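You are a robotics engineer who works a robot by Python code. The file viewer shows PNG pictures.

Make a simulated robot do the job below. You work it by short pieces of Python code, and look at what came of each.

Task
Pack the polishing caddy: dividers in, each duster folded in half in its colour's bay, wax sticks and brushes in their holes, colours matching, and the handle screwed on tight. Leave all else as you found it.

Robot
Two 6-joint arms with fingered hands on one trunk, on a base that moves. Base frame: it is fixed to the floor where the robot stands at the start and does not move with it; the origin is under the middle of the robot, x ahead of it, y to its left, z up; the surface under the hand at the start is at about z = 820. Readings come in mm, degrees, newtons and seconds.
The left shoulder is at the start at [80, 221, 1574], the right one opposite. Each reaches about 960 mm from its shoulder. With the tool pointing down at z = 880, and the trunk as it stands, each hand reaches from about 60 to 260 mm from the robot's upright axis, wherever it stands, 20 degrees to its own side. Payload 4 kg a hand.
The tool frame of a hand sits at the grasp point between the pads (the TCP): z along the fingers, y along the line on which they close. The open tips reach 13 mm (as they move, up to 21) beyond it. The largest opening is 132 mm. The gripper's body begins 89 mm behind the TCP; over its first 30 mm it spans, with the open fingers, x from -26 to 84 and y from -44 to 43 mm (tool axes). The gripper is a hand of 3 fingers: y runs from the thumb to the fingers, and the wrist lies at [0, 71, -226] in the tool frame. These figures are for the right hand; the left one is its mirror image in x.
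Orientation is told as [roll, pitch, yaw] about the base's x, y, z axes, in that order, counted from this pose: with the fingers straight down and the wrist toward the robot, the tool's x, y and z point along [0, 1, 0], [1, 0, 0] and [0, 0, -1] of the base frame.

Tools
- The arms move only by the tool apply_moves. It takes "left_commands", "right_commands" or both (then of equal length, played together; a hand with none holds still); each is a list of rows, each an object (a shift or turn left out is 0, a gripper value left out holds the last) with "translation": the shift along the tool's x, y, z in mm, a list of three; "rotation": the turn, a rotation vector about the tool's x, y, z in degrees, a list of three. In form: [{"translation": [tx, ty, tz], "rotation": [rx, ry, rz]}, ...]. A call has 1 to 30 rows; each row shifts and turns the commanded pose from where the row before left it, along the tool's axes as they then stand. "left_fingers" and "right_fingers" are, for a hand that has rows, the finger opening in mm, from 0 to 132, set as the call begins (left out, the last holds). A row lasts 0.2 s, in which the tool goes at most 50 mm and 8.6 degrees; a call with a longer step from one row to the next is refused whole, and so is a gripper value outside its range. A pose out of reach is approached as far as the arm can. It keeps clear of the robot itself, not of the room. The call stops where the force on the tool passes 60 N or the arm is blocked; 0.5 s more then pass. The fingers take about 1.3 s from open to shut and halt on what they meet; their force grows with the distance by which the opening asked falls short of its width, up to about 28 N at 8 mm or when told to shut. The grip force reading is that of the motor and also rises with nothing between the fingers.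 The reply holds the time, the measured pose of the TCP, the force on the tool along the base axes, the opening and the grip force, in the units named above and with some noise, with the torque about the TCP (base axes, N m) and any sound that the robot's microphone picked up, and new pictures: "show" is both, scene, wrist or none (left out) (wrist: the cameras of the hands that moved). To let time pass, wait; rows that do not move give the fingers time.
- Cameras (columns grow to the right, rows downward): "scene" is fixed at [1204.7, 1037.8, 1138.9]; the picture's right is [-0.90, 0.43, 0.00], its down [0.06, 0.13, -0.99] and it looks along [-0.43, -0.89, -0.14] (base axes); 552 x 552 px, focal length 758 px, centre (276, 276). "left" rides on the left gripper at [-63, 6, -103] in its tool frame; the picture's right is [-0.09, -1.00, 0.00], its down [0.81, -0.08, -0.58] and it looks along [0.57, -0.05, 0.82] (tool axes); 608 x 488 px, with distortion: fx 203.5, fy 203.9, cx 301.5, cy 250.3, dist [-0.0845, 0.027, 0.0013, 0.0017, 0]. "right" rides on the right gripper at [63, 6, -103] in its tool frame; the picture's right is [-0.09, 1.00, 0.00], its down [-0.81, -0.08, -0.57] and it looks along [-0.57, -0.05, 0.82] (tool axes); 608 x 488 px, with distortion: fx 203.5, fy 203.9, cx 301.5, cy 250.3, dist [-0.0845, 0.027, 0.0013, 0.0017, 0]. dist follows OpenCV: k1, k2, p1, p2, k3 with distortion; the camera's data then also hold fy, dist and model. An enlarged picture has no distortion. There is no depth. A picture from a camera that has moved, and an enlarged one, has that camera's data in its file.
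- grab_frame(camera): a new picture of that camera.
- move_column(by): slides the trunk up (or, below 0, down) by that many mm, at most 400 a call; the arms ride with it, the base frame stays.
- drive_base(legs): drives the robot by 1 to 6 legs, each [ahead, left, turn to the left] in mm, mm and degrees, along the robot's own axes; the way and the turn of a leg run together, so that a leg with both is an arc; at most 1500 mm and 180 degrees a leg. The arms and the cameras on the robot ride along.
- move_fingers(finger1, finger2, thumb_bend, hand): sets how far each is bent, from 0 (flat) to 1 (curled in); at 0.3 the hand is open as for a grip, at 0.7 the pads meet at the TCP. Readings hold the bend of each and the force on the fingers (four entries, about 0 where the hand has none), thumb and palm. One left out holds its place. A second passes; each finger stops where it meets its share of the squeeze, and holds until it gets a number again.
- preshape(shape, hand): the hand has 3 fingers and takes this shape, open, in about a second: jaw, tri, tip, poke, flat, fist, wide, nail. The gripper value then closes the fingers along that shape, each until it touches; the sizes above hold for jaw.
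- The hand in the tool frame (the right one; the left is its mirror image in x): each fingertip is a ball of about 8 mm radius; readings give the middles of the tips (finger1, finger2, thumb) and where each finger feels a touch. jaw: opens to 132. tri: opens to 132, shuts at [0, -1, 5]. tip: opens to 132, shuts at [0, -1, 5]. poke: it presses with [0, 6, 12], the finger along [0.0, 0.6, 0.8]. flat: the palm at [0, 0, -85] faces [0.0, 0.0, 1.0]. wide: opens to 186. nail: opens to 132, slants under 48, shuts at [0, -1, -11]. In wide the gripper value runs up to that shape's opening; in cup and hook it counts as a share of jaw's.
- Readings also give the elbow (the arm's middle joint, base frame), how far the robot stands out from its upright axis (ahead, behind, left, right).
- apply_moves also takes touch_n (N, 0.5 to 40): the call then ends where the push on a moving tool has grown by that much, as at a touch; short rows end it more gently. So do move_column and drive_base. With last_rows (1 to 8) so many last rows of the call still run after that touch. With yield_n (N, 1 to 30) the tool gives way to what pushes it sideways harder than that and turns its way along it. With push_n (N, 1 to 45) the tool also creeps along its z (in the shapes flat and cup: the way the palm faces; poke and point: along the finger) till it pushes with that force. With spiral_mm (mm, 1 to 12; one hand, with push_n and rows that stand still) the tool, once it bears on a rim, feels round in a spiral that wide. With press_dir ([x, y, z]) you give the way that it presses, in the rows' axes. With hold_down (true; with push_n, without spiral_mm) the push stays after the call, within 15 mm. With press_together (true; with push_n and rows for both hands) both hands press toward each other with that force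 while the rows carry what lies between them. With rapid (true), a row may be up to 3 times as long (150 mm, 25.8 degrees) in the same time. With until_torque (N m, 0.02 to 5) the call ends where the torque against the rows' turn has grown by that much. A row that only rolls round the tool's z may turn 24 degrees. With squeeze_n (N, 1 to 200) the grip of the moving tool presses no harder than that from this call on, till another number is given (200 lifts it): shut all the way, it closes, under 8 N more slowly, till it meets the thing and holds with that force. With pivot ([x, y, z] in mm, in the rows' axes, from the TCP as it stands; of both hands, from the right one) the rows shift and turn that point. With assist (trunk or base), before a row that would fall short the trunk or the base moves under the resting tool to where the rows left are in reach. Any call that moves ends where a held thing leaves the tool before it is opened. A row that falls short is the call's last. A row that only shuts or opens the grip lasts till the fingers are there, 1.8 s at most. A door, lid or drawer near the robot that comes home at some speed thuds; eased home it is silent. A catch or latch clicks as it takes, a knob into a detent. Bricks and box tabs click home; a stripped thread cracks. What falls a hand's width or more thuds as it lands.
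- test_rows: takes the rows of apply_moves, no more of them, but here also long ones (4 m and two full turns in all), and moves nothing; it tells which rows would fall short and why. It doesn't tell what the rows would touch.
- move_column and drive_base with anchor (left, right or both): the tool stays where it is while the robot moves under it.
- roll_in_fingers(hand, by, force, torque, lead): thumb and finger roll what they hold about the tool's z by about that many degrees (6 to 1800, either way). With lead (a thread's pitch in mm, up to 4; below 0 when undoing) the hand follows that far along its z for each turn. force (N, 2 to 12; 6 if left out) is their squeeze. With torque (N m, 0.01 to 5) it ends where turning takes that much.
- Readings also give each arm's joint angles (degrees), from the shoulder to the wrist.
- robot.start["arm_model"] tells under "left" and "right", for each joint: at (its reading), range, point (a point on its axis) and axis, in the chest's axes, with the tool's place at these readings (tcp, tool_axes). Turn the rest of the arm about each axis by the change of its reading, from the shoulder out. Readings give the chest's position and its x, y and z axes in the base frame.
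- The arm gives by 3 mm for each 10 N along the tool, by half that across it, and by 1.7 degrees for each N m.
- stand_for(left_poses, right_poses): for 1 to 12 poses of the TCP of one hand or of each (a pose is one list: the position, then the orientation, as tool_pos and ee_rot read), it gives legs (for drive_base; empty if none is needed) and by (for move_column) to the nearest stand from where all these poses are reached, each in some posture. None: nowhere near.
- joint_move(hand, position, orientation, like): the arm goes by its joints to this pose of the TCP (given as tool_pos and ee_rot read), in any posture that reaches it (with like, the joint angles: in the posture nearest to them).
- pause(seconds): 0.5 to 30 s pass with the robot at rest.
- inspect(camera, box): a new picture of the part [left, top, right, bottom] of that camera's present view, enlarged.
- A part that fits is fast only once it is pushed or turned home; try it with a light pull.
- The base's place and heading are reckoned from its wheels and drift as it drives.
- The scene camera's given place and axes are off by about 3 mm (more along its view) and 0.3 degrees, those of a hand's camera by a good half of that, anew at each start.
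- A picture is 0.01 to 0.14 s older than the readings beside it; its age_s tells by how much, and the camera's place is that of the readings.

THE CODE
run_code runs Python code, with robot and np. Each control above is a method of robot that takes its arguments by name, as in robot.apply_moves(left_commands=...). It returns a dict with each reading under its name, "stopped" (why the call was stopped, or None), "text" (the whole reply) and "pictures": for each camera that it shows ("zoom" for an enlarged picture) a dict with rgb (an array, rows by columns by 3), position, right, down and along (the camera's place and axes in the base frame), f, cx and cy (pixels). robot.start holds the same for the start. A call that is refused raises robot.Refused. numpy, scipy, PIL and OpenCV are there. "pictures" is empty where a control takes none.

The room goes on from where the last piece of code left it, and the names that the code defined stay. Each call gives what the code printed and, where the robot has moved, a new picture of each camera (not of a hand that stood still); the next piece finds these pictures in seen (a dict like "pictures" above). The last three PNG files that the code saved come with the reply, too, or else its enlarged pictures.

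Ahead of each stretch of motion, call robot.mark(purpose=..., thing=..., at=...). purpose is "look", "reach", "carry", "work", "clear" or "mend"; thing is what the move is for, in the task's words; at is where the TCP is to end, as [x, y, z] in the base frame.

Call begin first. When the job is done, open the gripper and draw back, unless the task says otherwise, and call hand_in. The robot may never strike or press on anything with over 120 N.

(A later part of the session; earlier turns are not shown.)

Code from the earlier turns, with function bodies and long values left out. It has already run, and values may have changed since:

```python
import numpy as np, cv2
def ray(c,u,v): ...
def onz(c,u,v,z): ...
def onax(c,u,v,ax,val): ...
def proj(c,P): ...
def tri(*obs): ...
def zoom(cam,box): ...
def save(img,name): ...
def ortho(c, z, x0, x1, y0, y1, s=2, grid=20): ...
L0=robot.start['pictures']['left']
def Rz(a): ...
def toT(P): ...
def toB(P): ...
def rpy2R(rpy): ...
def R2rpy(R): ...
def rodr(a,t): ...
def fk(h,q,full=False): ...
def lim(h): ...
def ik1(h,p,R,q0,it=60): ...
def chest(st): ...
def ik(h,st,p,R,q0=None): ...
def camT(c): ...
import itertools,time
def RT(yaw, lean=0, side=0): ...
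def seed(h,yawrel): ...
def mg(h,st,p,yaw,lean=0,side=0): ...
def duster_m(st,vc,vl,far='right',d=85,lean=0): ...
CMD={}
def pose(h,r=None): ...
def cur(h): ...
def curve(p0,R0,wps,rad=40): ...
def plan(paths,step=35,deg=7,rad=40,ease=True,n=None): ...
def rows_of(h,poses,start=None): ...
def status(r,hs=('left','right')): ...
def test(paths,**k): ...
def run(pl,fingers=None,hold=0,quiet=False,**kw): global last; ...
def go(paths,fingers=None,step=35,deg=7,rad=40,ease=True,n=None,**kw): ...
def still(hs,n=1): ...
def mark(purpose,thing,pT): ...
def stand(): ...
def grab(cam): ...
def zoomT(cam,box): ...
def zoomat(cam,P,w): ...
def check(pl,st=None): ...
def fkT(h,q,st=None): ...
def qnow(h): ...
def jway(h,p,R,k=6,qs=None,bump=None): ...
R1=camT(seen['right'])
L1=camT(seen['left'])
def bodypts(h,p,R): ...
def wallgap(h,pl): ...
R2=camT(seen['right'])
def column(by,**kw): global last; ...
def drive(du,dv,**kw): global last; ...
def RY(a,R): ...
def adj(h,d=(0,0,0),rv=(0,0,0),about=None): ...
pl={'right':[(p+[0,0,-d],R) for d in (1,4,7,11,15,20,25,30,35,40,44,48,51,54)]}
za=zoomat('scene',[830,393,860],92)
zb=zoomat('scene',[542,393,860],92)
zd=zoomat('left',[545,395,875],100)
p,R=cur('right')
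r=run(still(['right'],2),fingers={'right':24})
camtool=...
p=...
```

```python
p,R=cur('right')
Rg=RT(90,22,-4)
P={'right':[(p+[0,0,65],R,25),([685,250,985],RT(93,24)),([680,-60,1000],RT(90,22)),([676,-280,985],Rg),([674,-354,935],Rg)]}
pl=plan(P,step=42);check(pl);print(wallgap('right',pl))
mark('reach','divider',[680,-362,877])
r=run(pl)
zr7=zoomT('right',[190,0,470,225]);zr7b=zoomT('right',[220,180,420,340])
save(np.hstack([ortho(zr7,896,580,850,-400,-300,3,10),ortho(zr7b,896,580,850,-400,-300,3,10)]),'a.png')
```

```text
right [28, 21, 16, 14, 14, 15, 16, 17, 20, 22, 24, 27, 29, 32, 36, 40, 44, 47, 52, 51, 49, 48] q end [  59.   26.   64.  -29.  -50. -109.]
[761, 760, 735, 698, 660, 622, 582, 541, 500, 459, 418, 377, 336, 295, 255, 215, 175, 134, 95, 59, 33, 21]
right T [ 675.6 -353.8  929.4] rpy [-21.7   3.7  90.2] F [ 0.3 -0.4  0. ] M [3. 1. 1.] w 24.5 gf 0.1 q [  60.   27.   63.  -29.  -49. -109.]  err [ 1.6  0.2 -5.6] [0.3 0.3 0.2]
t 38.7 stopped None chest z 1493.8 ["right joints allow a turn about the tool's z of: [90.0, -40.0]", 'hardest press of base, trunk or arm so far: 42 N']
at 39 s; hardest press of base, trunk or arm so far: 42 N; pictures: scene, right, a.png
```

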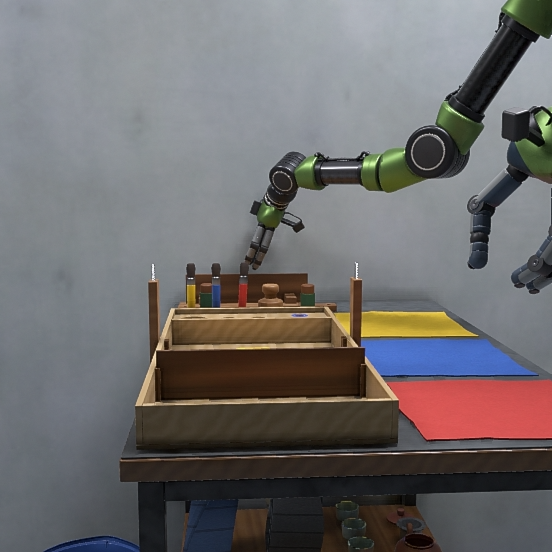

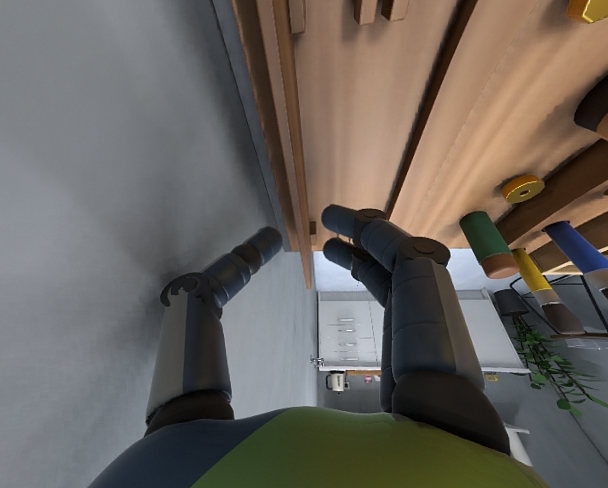

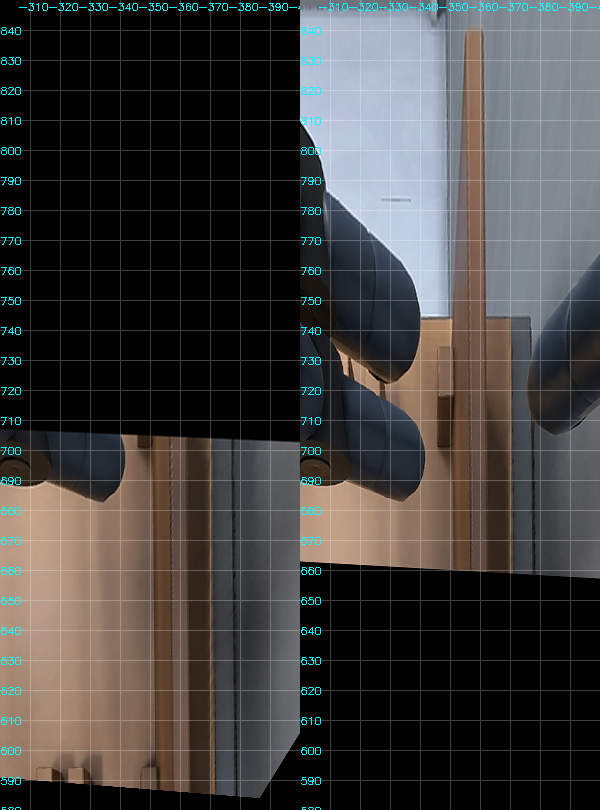

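```python
CMD.pop('right',None)
Rg=RT(90.4,22,-4)
P={'right':[([682,-358.6,912],Rg),([686,-359,877.5],Rg)]}
pl=plan(P,step=8,ease=False);check(pl)
r=run(pl,fingers={'right':16},touch_n=4)
print(r['right_finger forces'])
```

```text
right [48, 48, 48, 48, 48, 46, 43] q end [ 59.  32.  45. -37. -39. -99.]
right T [ 687.5 -359.3  879.5] rpy [-22.2   4.3  90.2] F [ 0.   0.  -0.2] M [-2. -1.  1.] w 15.6 gf 0.0 q [ 59.  31.  46. -36. -39. -99.]  err [ 1.5 -0.3  2. ] [-0.1 -0.2 -0.2]
t 41.3 stopped None chest z 1493.8 ["right joints allow a turn about the tool's z of: [50.0, -30.0]", 'hardest press of base, trunk or arm so far: 42 N']
[0.0, 0.0, 0.0, 0.0, 0.1, 0.0]
at 41 s; hardest press of base, trunk or arm so far: 42 N; pictures: scene, right
```

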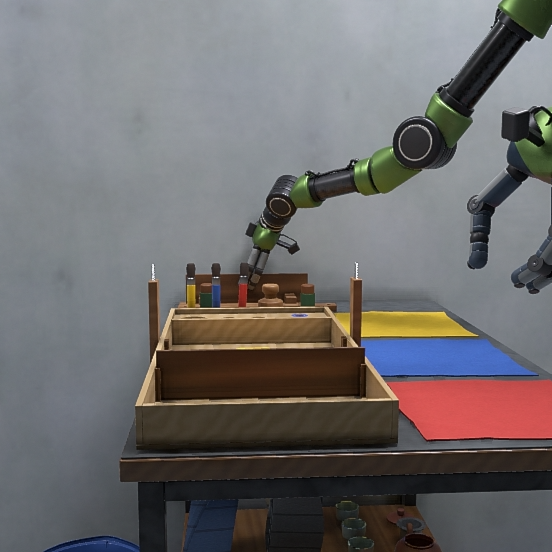

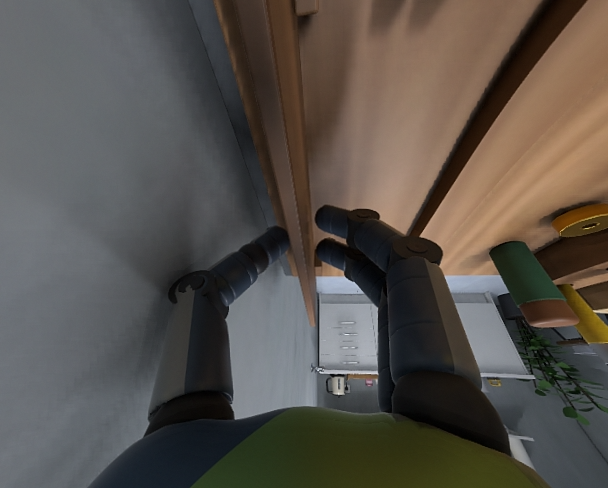

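```python
r=run(still(['right'],3),fingers={'right':0})
print(r['right_finger forces'],r['right_fingertips'])
mark('carry','divider',[686,231,877])
if r['right_grip_width']>1:
    p,R=cur('right')
    pl=plan({'right':[(p+[0,0,45],R),([684,-320,1000],RT(90.4,22,0)),([684,-200,1032],RT(90.4,22,3))]},step=28);check(pl)
    r=run(pl);print(r['right_finger forces'])
    zs9=zoomT('scene',[170,150,340,320]);save(zs9['rgb'],'a.png')
```

```text
right T [ 686.5 -360.1  878.3] rpy [-22.2   4.2  90.2] F [0.1 0.6 0.2] M [7. 2. 1.] w 2.8 gf 27.6 q [ 59.  32.  46. -36. -39. -99.]  err [ 0.5 -1.1  0.8] [-0.  -0.2 -0.2]
t 42.8 stopped None chest z 1493.8 ["right joints allow a turn about the tool's z of: [50.0, -30.0]", 'hardest press of base, trunk or arm so far: 42 N']
[13.7, 14.1, 0.0, 0.0, 26.3, 0.1] [[11.9, 7.8, 4.6], [-12.7, 8.3, 5.7], [-0.1, -8.7, 2.0]]
right [46, 48, 49, 49, 50, 50, 46, 43, 40, 37, 36] q end [  46.   18.   94.  -26.  -79. -109.]
right T [ 683.2 -199.5 1033.5] rpy [-22.4  -2.5  90.6] F [-0.1 -1.   0. ] M [ 3. -1. -3.] w 3.1 gf 27.9 q [  47.   18.   95.  -26.  -78. -110.]  err [-0.8  0.5  1.5] [-0.3 -0.4  0.2]
t 45.5 stopped None chest z 1493.8 ["right joints allow a turn about the tool's z of: [60.0, -50.0]", 'hardest press of base, trunk or arm so far: 42 N']
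[13.6, 14.0, 0.1, 0.0, 27.7, 0.0]
at 45 s; hardest press of base, trunk or arm so far: 42 N; pictures: scene, right, a.png
```

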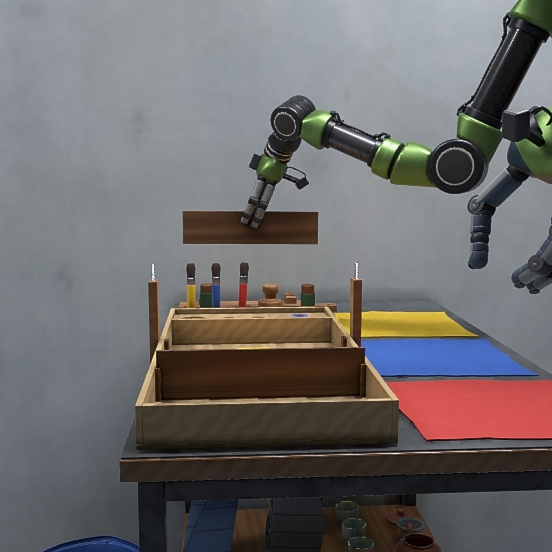

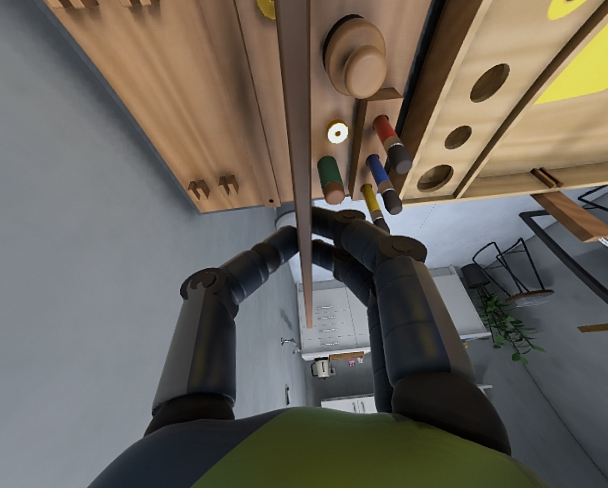

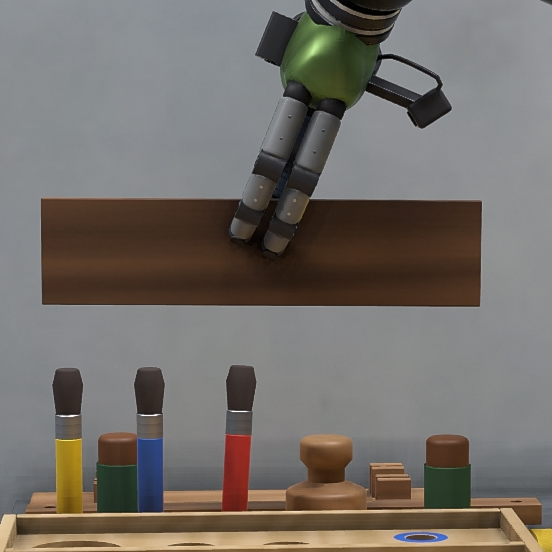

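```python
print([onax(zs9,*p,1,-202) for p in [(41.5,199),(481,202),(42,304),(480,306)]])
ze=zoomT('right',[255,250,355,340]);zf=zoomT('right',[130,0,480,280])
zt=pose('right')[0][2]+21
save(np.hstack([ortho(zf,zt,560,850,-230,-170,3,10),ortho(ze,zt,560,850,-230,-170,3,10)]),'a.png')
zr12=zoomT('right',[300,0,560,240]);save(zr12['rgb'],'b.png')
```

```text
[array([ 821.8, -202. , 1052.1]), array([ 534.7, -202. , 1049.1]), array([ 822.7, -202. ,  983.7]), array([ 534.9, -202. ,  980.4])]
at 45 s; hardest press of base, trunk or arm so far: 42 N; pictures: a.png, b.png
```

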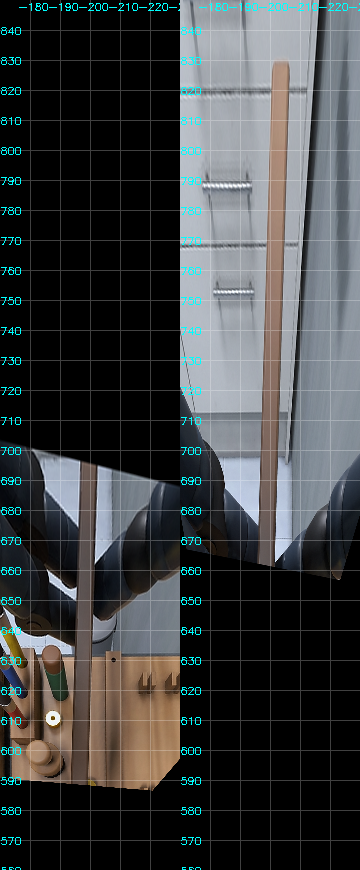

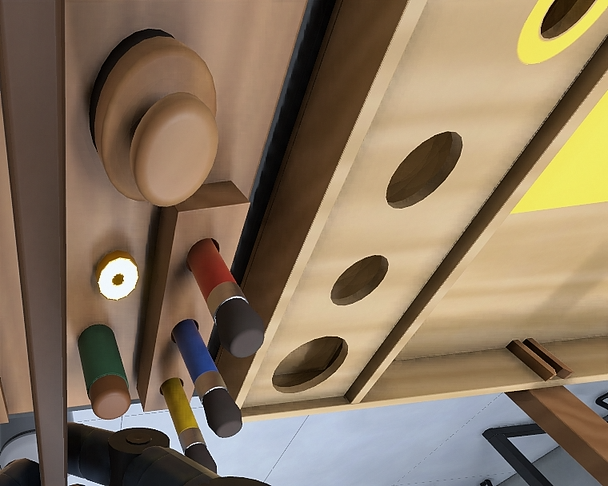

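```python
_,Rn=adj('right',rv=(0,0.5,1.8))
P={'right':[([686,-20,1032],Rn),([688,200,985],Rn,60),([688,230.5,950],Rn),([688,230.5,929],Rn)]}
pl=plan(P,step=35);check(pl)
for p,R in pl['right']: print(np.round(p),end=' ')
r=run(pl)
za=zoomat('scene',[830,228,885],92);zb=zoomat('scene',[542,228,910],110);zc=zoomat('right',[828,231,875],90);zd=zoomat('left',[545,231,905],100)
zf=zoomT('right',[130,0,480,280]);ze=zoomT('right',[255,250,355,340])
zt=pose('right')[0][2]+21
save(np.hstack([za['rgb'],zb['rgb']]),'a.png');save(np.hstack([zc['rgb'][:486],zd['rgb'][:486]]),'b.png')
save(np.hstack([ortho(zf,825,580,840,170,290,2.5,10),ortho(zf,zt,580,840,205,255,2.5,10),ortho(ze,zt,580,840,205,255,2.5,10)]),'c.png')
```

```text
right [36, 34, 32, 30, 27, 25, 24, 22, 21, 19, 18, 17, 17, 18, 20, 21] q end [ -6.  18.  76. -42. -94. -60.]
[ 684. -188. 1032.] [ 684. -164. 1032.] [ 685. -131. 1032.] [ 685.  -98. 1032.] [ 686.  -65. 1032.] [ 686.  -32. 1031.] [ 686.    1. 1027.] [ 686.   33. 1021.] [ 687.   66. 1014.] [ 687.   98. 1007.] [ 687.  130. 1000.] [688. 162. 993.] [688. 193. 982.] [688. 220. 962.] [688. 230. 941.] [688. 230. 929.] right T [689.8 231.9 930. ] rpy [-21.4  -2.6  92.1] F [ 0.4  0.1 -0.3] M [-2.  1.  2.] w 3.1 gf 27.7 q [ -5.  18.  77. -42. -94. -60.]  err [1.8 1.4 1. ] [-0.3  0.1 -0. ]
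t 49.8 stopped None chest z 1492.9 ["right joints allow a turn about the tool's z of: [240.0, -100.0]", 'hardest press of base, trunk or arm so far: 42 N']
at 50 s; hardest press of base, trunk or arm so far: 42 N; pictures: scene, right, a.png, b.png, c.png
```

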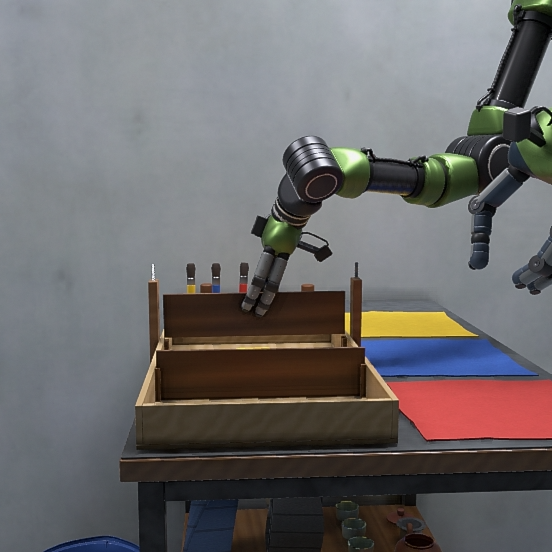

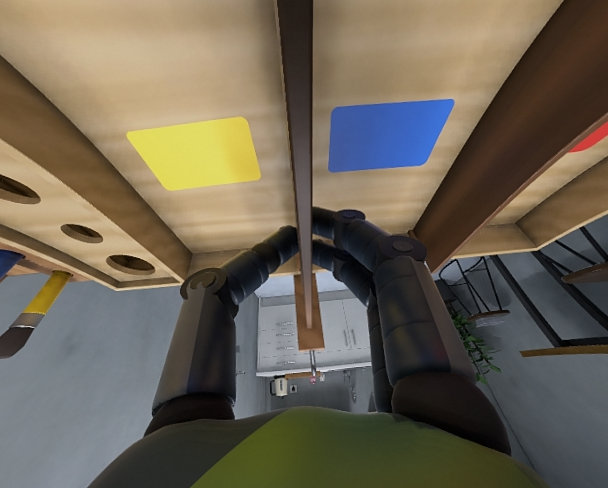

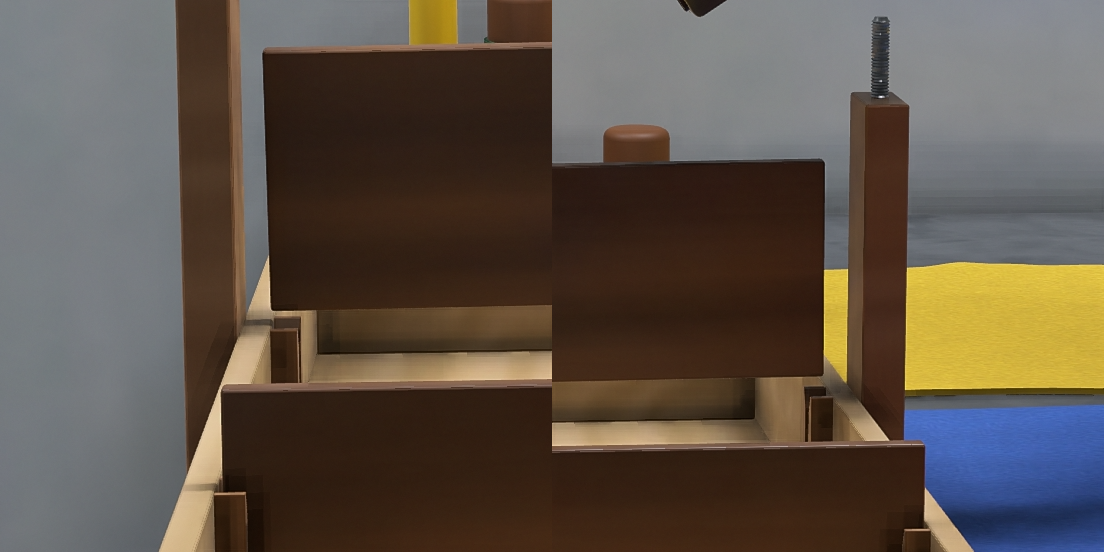

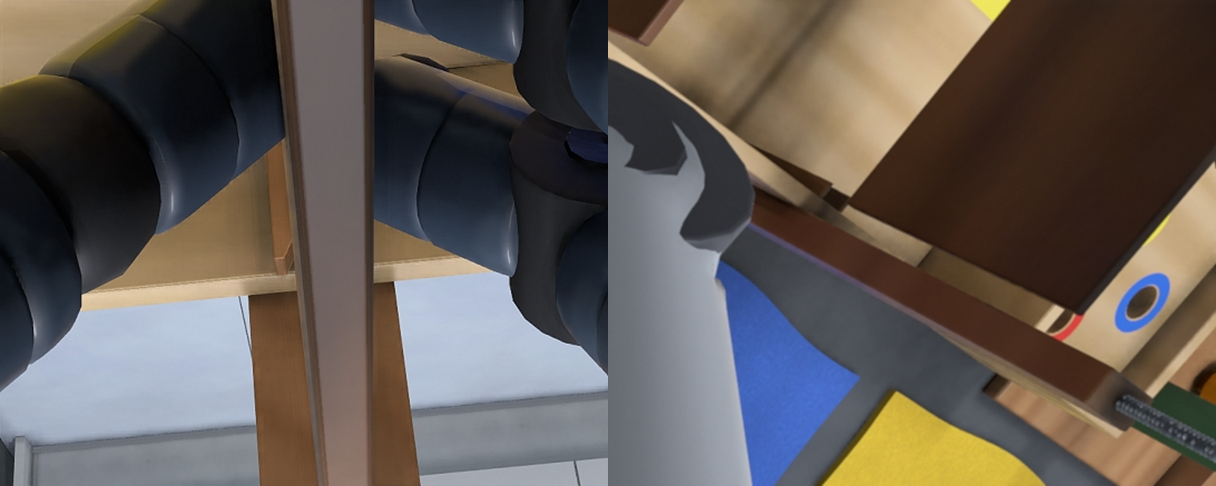

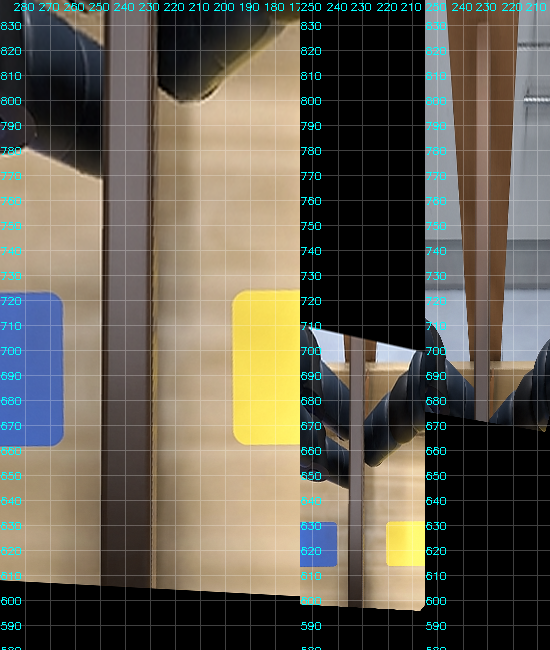

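```python
print('far',onax(za,271,310,1,230),'wall',onz(za,271,329,872.5),onz(za,274,317,872.5))
print('near',onax(zb,822.5-552,376,1,230),'wall',onz(zb,833-552,397,872.5),onz(zb,826-552,387,872.5))
print('far rib outer',onz(zc,275,274,872.5))
print('L corner',onz(zd,848-608,204,877),'rib',onz(zd,832-608,186,872.5),onz(zd,823-608,198,872.5),onz(zd,851-608,196,872.5))
print('tri bot',tri((zb,822.5-552,376),(zd,848-608,204)),'top',tri((zb,825-552,162),(zd,1077-608,313)))
```

```text
far [831.2 230.  876.7] wall [831.  233.9 872.5] [831.3 219.6 872.5]
near [543.9 230.  878.4] wall [541.1 234.3 872.5] [541.  219.7 872.5]
far rib outer [842.9 223.2 872.5]
L corner [547.9 226.3 877. ] rib [550.7 232.7 872.5] [545.  232.3 872.5] [552.1 219.8 872.5]
tri bot (array([545.8, 234.9, 880.5]), array([1.5, 1.5])) top (array([546.1, 236.4, 949.9]), array([1.7, 1.7]))
at 50 s; hardest press of base, trunk or arm so far: 42 N; pictures: none, as the robot has not moved
```

```python
mark('work','divider',[688,231,876])
p,R=adj('right',(-1.4,-0.3,0),(0.6,-0.15,0.1))
pl={'right':[(p+[0,0,-d],R) for d in (1,3,6,10,15,20,25,30,35,40,44,48,51,54,57)]}
r=run(pl,touch_n=10)
za=zoomat('scene',[830,228,870],92);zb=zoomat('scene',[542,228,870],92)
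save(np.hstack([za['rgb'],zb['rgb']]),'a.png')
```

```text
right T [688.8 229.9 876.9] rpy [-22.2  -3.   92.2] F [-0.4  2.   2.9] M [-2.  2. -1.] w 3.1 gf 27.5 q [ -5.  18.  68. -42. -87. -54.] 
t 53.6 stopped stopped in row 15 (right hand): the force on the tool changed by as much as was asked; the commanded pose now lies on the row's line, as far along as the tool got chest z 1492.8 ["right joints allow a turn about the tool's z of: [250.0, -100.0]", 'hardest press of base, trunk or arm so far: 42 N', "stopped in row 15 (right hand): the force on the tool changed by as much as was asked; the commanded pose now lies on the row's line, as far along as the tool got"]
at 54 s; hardest press of base, trunk or arm so far: 42 N; pictures: scene, right, a.png
```

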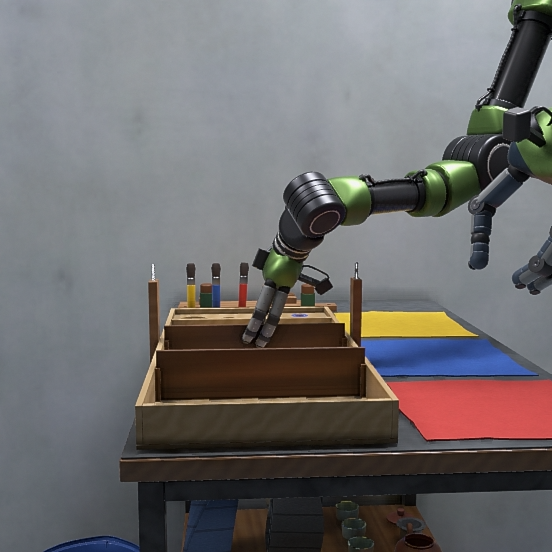

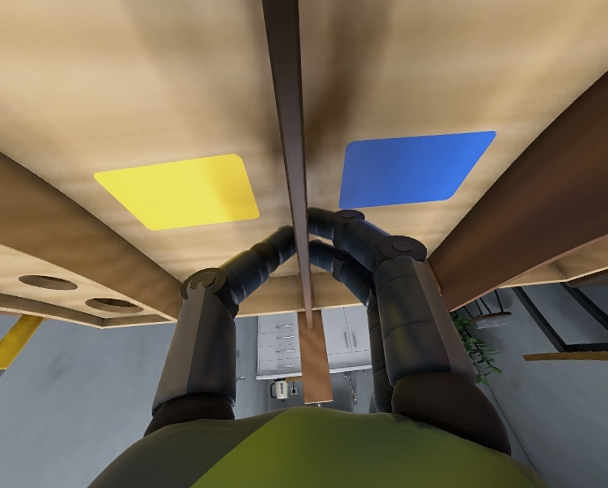

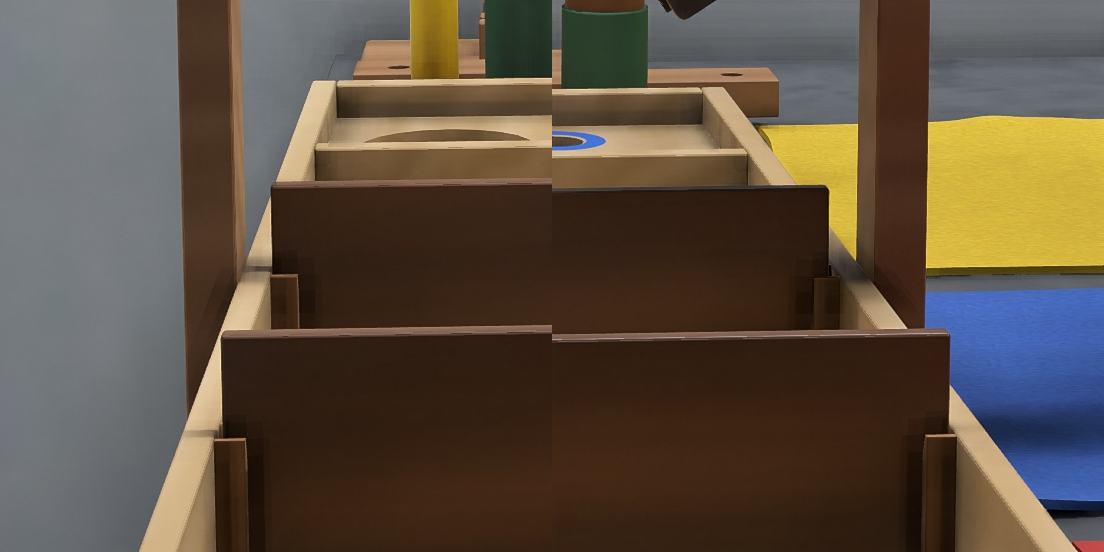

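```python
print('div2',onax(za,272,186,1,230),onax(zb,828-552,190,1,230),'div1',onax(za,222,337,1,395.5),onax(zb,949-552,335,1,395.5))
def dm(st,vc,v1,v2,d=80,lean=0,dy=0):
    out=[]
    for h,s,y in(('right',1,-90-dy),('left',-1,90+dy)):
        out+=[mg(h,st,[369+s*d,vc,833],y,lean),mg(h,st,[420+s*d,vc,995],y,lean),mg(h,st,[686+s*d,v1,995],y,lean),mg(h,st,[686+s*d,v1,935],y,lean),mg(h,st,[686+s*d,v2,855],y,lean)]
    return np.round(out)
for lean,dy in((0,0),(0,12),(10,0),(10,12)):
  for vb,cz in itertools.product((300,380),(1420,1490,1560)):
    print(lean,dy,vb,cz,'red',dm((0,vb,21.7,cz),442,420,505,lean=lean,dy=dy),'blue',dm((0,vb,21.7,cz),165,300,340,lean=lean,dy=dy))
```

```text
div2 [830.6 230.  895.4] [544.  230.  895.2] div1 [829.2 395.5 894.9] [542.3 395.5 894.9]
0 0 300 1420 red [ 42.  19.  30.  38. -45.  21.   0.  15.  23.  29.] blue [ 15. -28.  19.  27.  27.  40.  23.  25.  32.  28.]
0 0 300 1490 red [ 51.  28.  35. -26. -80.  30.   9.  24.  33. -19.] blue [ 24.   3.  28.  37. -29.  40.  32.  34.  24. -31.]
0 0 300 1560 red [  60.   38.  -14.  -44. -122.   39.   18.   35.  -15.  -60.] blue [ 33.  12.  34. -17. -71.  40.  42.  16. -35. -72.]
0 0 380 1420 red [ 36.  12.  23.  30. -15.  30.   7.  21.  29.  34.] blue [  5. -71.  14.  21.  35.  33.  29.  33.  31. -12.]
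0 0 380 1490 red [ 46.  22.  31.  32. -51.  40.  17.  30.  33. -20.] blue [ 14. -25.  22.  31. -17.  33.  33.  27. -19. -50.]
0 0 380 1560 red [ 55.  31.  27. -24. -93.  49.  26.  28. -26. -60.] blue [ 24.   4.  32. -11. -60.  33.  38. -25. -56. -91.]
0 12 300 1420 red [ 31.  23.  35.  43. -35.  30.   7.  21.  28.  34.] blue [23.  1. 25. 32. 37. 27. 22. 30. 38. 38.]
0 12 300 1490 red [ 37.  30.  43.  22. -72.  39.  16.  30.  38.  -6.] blue [ 32.  11.  34.  42. -18.  32.  26.  39.  36. -20.]
0 12 300 1560 red [  45.   35.   10.  -34. -116.   48.   26.   40.   10.  -49.] blue [ 40.  20.  42.  -4. -62.  38.  30.  32. -24. -63.]
0 12 380 1420 red [40. 18. 28. 36. -2. 36. 13. 27. 34. 39.] blue [ 12. -32.  20.  27.  41.  21.  18.  38.  40.  20.]
0 12 380 1490 red [ 48.  28.  37.  40. -41.  48.  23.  36.  41.  -6.] blue [ 21.   3.  28.  36.  -5.  26.  21.  37. -44. -41.]
0 12 380 1560 red [ 56.  38.  37. -13. -86.  57.  33.  38. -13. -48.] blue [ 31.  11.  38.  21. -49.  32.  25. -12. -45. -83.]
10 0 300 1420 red [ 44.  24.  33.  41. -16.  31.   7.  20.  26.  31.] blue [23.  2. 23. 30. 45. 36. 28. 28. 36. 43.]
10 0 300 1490 red [ 51.  35.  42.  39. -55.  40.  17.  28.  35.  32.] blue [32. 11. 32. 40. 18. 36. 38. 37. 45. 20.]
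10 0 300 1560 red [  59.   45.   36.  -15. -103.   48.   26.   37.   36.  -32.] blue [ 40.  20.  41.  33. -45.  36.  41.  45.  14. -46.]
10 0 380 1420 red [37. 19. 26. 34. 35. 34. 14. 25. 32. 37.] blue [ 12. -36.  18.  25.  38.  29.  31.  35.  43.  38.]
10 0 380 1490 red [ 50.  30.  35.  43. -23.  46.  25.  34.  42.  32.] blue [ 20.   2.  26.  34.  32.  29.  34.  45.  33. -20.]
10 0 380 1560 red [ 58.  40.  45.  27. -70.  54.  35.  43.  28. -29.] blue [ 29.  11.  35.  38. -30.  29.  34.  28. -27. -67.]
10 12 300 1420 red [31. 28. 39. 47. -5. 30. 14. 26. 33. 38.] blue [30.  9. 30. 37. 51. 25. 24. 35. 42. 50.]
10 12 300 1490 red [ 36.  32.  48.  45. -49.  43.  23.  34.  42.  39.] blue [40. 19. 38. 46. 30. 29. 27. 43. 52. 32.]
10 12 300 1560 red [  43.   36.   42.   -5. -101.   49.   33.   44.   42.  -23.] blue [ 48.  28.  48.  40. -38.  34.  31.  50.  29. -38.]
10 12 380 1420 red [36. 21. 33. 40. 41. 32. 17. 32. 39. 43.] blue [19.  1. 25. 32. 45. 18. 19. 41. 49. 44.]
10 12 380 1490 red [ 49.  29.  41.  50. -13.  45.  25.  40.  48.  39.] blue [27. 10. 33. 40. 39. 21. 22. 51. 40. -8.]
10 12 380 1560 red [ 56.  39.  51.  35. -66.  52.  35.  50.  36. -26.] blue [ 36.  18.  42.  44. -29.  27.  24.  36. -18. -63.]
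at 54 s; hardest press of base, trunk or arm so far: 42 N; pictures: none, as the robot has not moved
```

```python
mark('clear','divider',[688,230,950])
r=run(still(['right'],2),fingers={'right':24})
CMD.clear()
zl6=zoomT('left',[255,230,455,400])
save(np.hstack([ortho(camT(L0),822,200,540,280,600,1.7,20),ortho(zl6,822,200,540,280,600,1.7,20)]),'a.png')
save(np.vstack([ortho(R1,822,200,540,-280,600,1.3,20),ortho(L1,822,200,540,-280,600,1.3,20)]),'b.png')
```

```text
right T [689.2 229.6 875.6] rpy [-22.1  -3.   92.2] F [0.2 0.4 0.5] M [-1. -3.  1.] w 25.4 gf 0.0 q [ -5.  18.  68. -42. -87. -54.]  err [ 0.3 -0.3 -1.3] [-0.   0.1  0. ]
t 55.0 stopped None chest z 1492.9 ["right joints allow a turn about the tool's z of: [250.0, -100.0]", 'hardest press of base, trunk or arm so far: 42 N']
at 55 s; hardest press of base, trunk or arm so far: 42 N; pictures: scene, right, a.png, b.png
```

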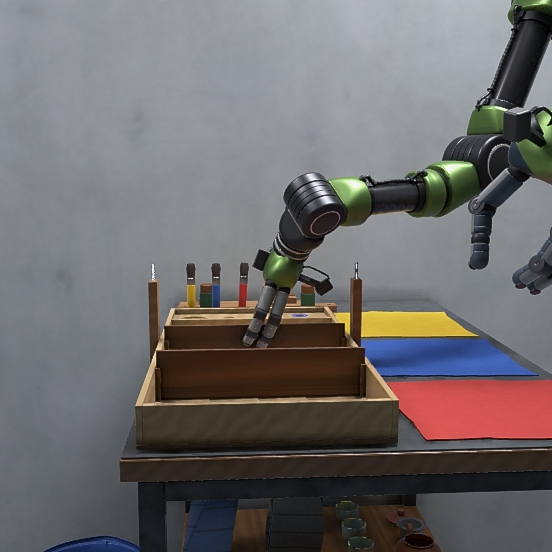

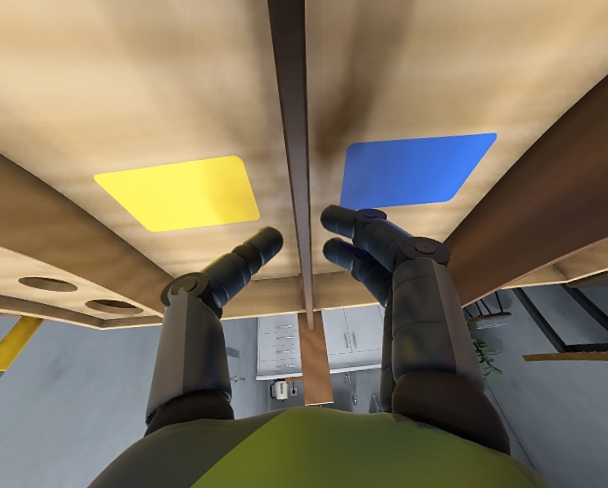

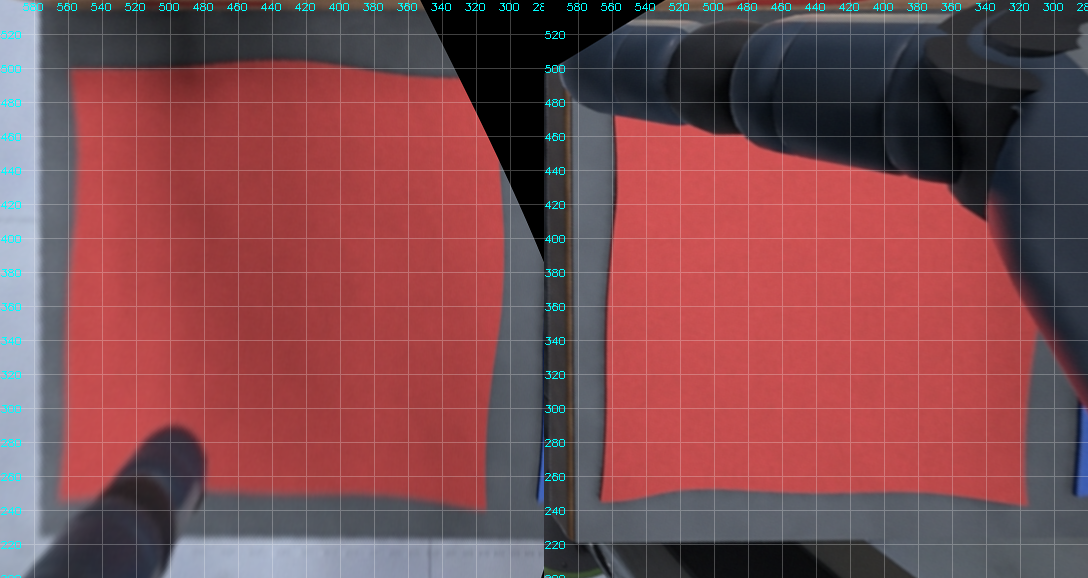

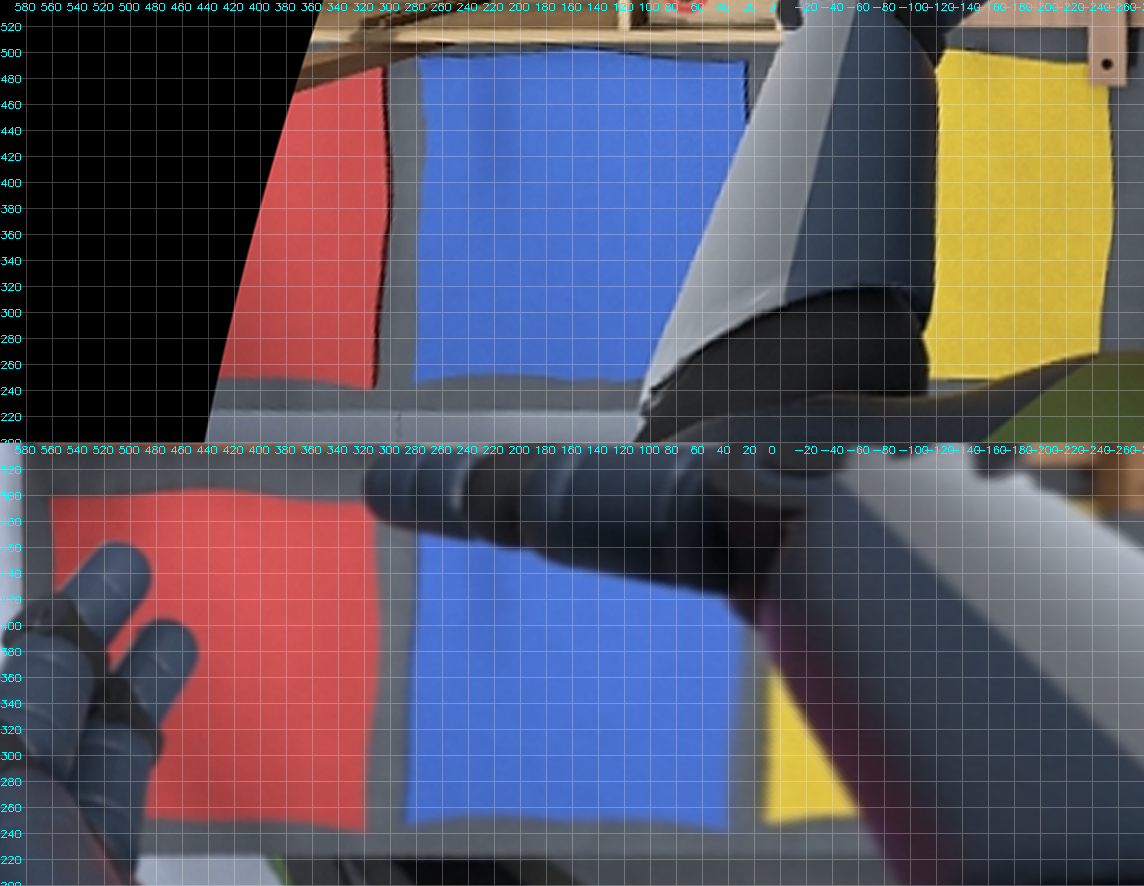

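```python
p,R=cur('right')
Pa={'right':[(p+[3,0,60],RT(90,24),25),([725,270,975],RT(40,42)),([725,295,985],RT(-20,48)),([640,305,985],RT(-90,25))]}
pl=plan(Pa,deg=8.2,step=40);check(pl);test(Pa,deg=8.2,step=40)
def postgap(h,pl,dv=3):
    out=[]
    for p,R in pl[h]:
        g=1e9
        for q,r in bodypts(h,p,R):
            for u in (528,847):
                zz=np.clip(q[2],820,997);g=min(g,np.linalg.norm(q-[u,227+dv,zz])-r-12)
        out.append(round(g))
    return out
print(postgap('right',pl))
```

```text
right [27, 22, 19, 17, 15, 14, 13, 12, 13, 13, 13, 14, 16, 18, 20, 23, 26, 27, 28, 29, 31, 33, 35, 38, 41, 43, 45] q end [ -3.   7. 100.  29. -70. 104.]
every row is in reach
right fingertips at the last pose, as now bent (base frame): [[710.0, 24.0, 987.0], [690.0, 32.0, 977.0], [715.0, 66.0, 983.0]]
[25, 25, 31, 36, 46, 58, 71, 76, 77, 79, 81, 82, 83, 82, 81, 79, 77, 80, 82, 83, 84, 83, 82, 77, 71, 67, 65]
at 55 s; hardest press of base, trunk or arm so far: 42 N; pictures: scene
```

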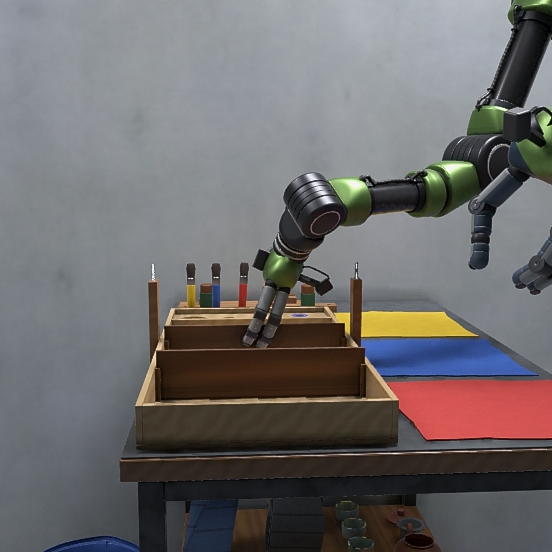

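```python
mark('reach','red duster',[453,438,830])
r=run(pl,fingers={'right':50})
r=drive(0,115)
```

```text
right T [639.2 303.8 986.7] rpy [ 24.7   0.5 -89.8] F [-0.  -1.  -0.1] M [ 0. -1. -1.] w 50.5 gf 0.0 q [ -2.   7. 101.  30. -71. 104.]  err [-0.8 -1.2  1.7] [0.5 0.3 0.2]
t 61.0 stopped None chest z 1492.7 ["right joints allow a turn about the tool's z of: [50.0, -70.0]", 'hardest press of base, trunk or arm so far: 42 N']
left T [ 467.6  829.6 1052.6] rpy [-19.4  10.8 118.4] F [ 0.3  0.1 -0.3] M [ 2.  1. -1.] w 45.6 gf 0.1 q [ 19.  16.  98.  55. -99.  89.] 
right T [639.1 414.4 987.1] rpy [ 24.6   0.4 -89.6] F [-0.8 -0.4 -0.6] M [-0.  1. -3.] w 50.5 gf 0.0 q [ -2.   7. 101.  30. -71. 104.] 
t 63.0 stopped None chest z 1494.3 ['hardest press of base, trunk or arm so far: 42 N']
[   7.5  349.1   22.1 1494.3]
at 63 s; hardest press of base, trunk or arm so far: 42 N; pictures: scene, right, left
```

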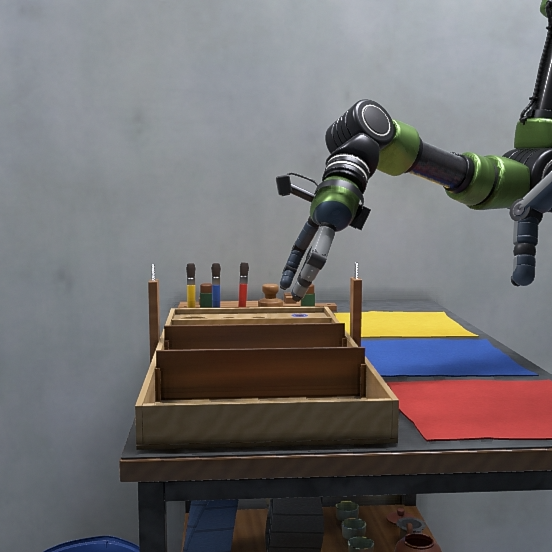

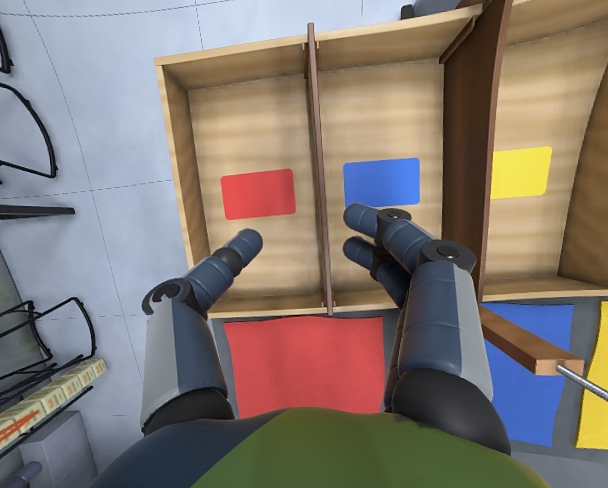

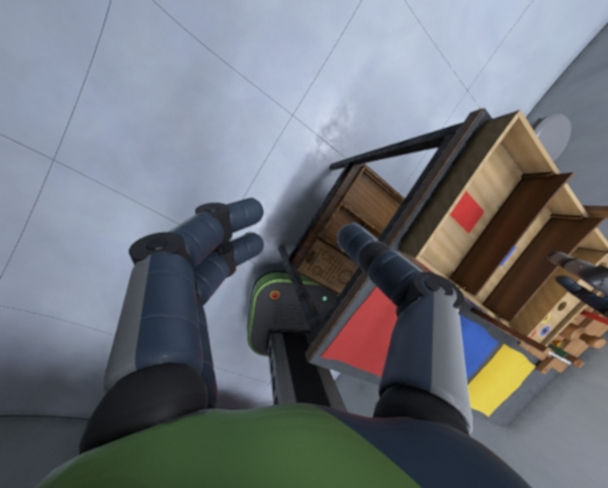

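```python
R3=camT(seen['right'])
save(ortho(R3,822,230,560,240,620,2,20),'a.png');save(ortho(R3,872.5,500,860,200,600,2,20),'b.png');save(ortho(R3,895,500,860,200,600,2,20),'c.png')
RR,RL=RT(-90,0,1),RT(90,0,-1)
Pc={'right':[([540,438,975],RT(-90,14)),([453,438,935],RR)],'left':[([350,600,990],RT(105,12)),([293,438,935],RL)]}
pl=plan(Pc,step=40);check(pl);test(Pc,step=40);print(postgap('right',pl))
```

```text
right [43, 42, 42, 41, 40, 39, 39, 38, 37, 37, 36, 36, 35, 35] q end [-11.  -6. 109.  34. -80. 124.]
left [15, 14, 13, 13, 13, 14, 15, 17, 18, 20, 21, 22, 24, 24] q end [-36. -12. 115.  40. -91. 109.]
every row is in reach
left fingertips at the last pose, as now bent (base frame): [[456.0, 322.0, 930.0], [434.0, 331.0, 930.0], [422.0, 268.0, 932.0]]
right fingertips at the last pose, as now bent (base frame): [[582.0, 206.0, 928.0], [560.0, 215.0, 928.0], [596.0, 273.0, 930.0]]
[150, 148, 147, 146, 147, 148, 149, 150, 151, 153, 155, 158, 158, 156]
at 63 s; hardest press of base, trunk or arm so far: 42 N; pictures: scene, a.png, b.png, c.png
```

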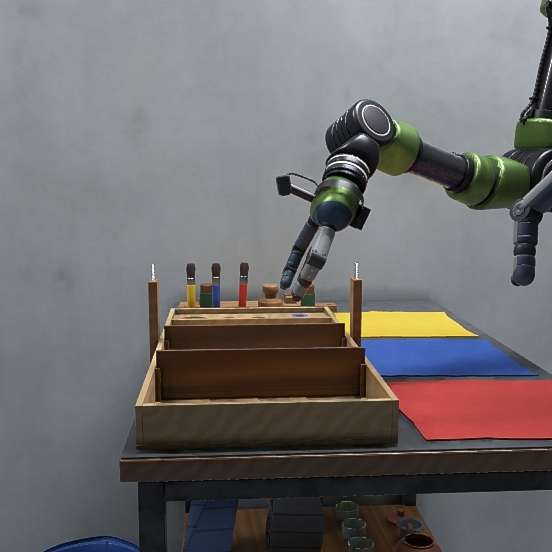

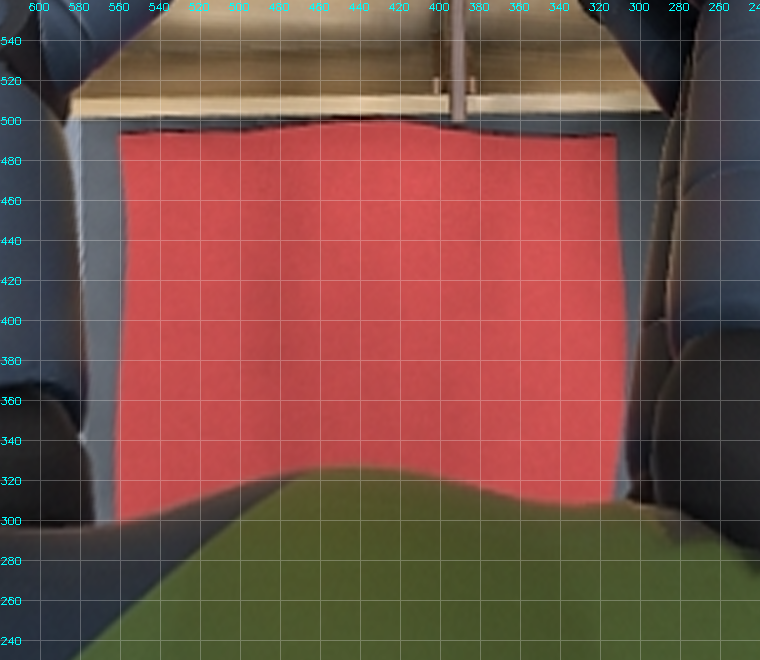

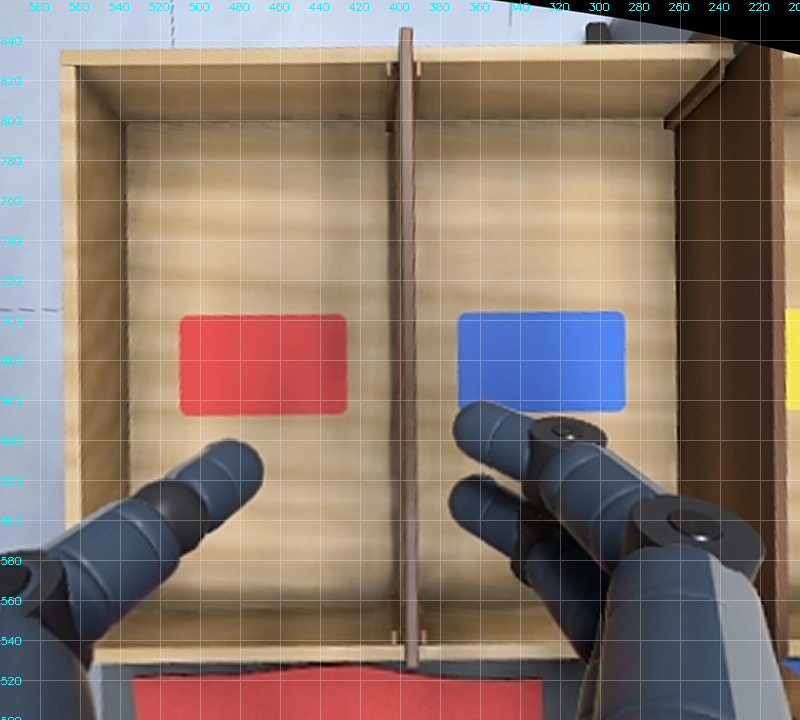

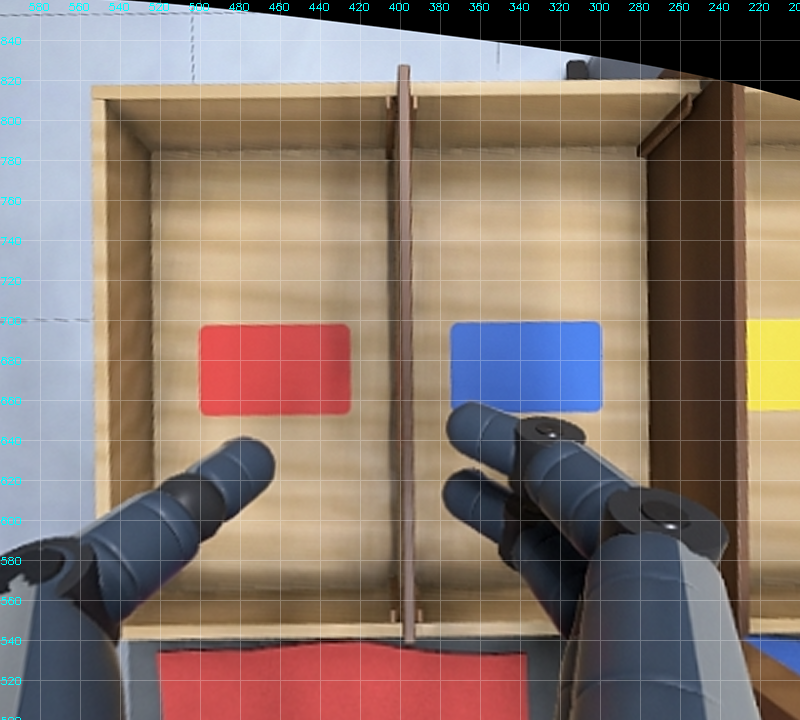

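```python
RR,RL=RT(-90,0,-1),RT(90,0,1)
Pc={'right':[([540,436,975],RT(-90,14)),([451,435,930],RR)],'left':[([350,600,990],RT(105,12)),([291,437,930],RL)]}
mark('reach','red duster',[451,435,836])
r=go(Pc,step=42,fingers={'left':50})
r=column(-75)
```

```text
right T [450.1 436.1 928.6] rpy [  0.3  -0.9 -90. ] F [-0.4 -0.6 -0.4] M [ 2. -2. -3.] w 50.5 gf 0.0 q [-12.  -5. 108.  32. -80. 125.]  err [-0.9  1.1 -1.4] [ 0.1 -0.3  0. ]
left T [292.5 436.6 929.3] rpy [-0.2 -1.  90.1] F [ 0.3 -0.7 -0.1] M [-2. -1. -1.] w 49.6 gf 0.2 q [-37. -11. 114.  37. -90. 110.]  err [ 1.5 -0.4 -0.7] [ 0.  -0.2  0.1]
t 66.7 stopped None chest z 1493.6 ["left joints allow a turn about the tool's z of: [40.0, -50.0]", "right joints allow a turn about the tool's z of: [40.0, -50.0]", 'hardest press of base, trunk or arm so far: 42 N']
left T [292.4 435.7 854.2] rpy [-0.3 -1.  90.1] F [0.3 0.4 1.2] M [ 1.  1. -1.] w 49.6 gf 0.0 q [-37. -11. 114.  37. -90. 110.]  err [ 1.4 -1.3 -0.8] [ 0.  -0.3  0.1]
right T [450.  436.1 855.4] rpy [  0.4  -0.9 -90. ] F [-0.5  0.4  0.3] M [ 3. -1. -4.] w 50.5 gf 0.0 q [-12.  -5. 108.  32. -80. 125.]  err [-1.   1.1  0.4] [ 0.1 -0.4  0. ]
t 68.1 stopped None chest z 1419.4 ['hardest press of base, trunk or arm so far: 42 N']
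at 68 s; hardest press of base, trunk or arm so far: 42 N; pictures: scene, right, left
```

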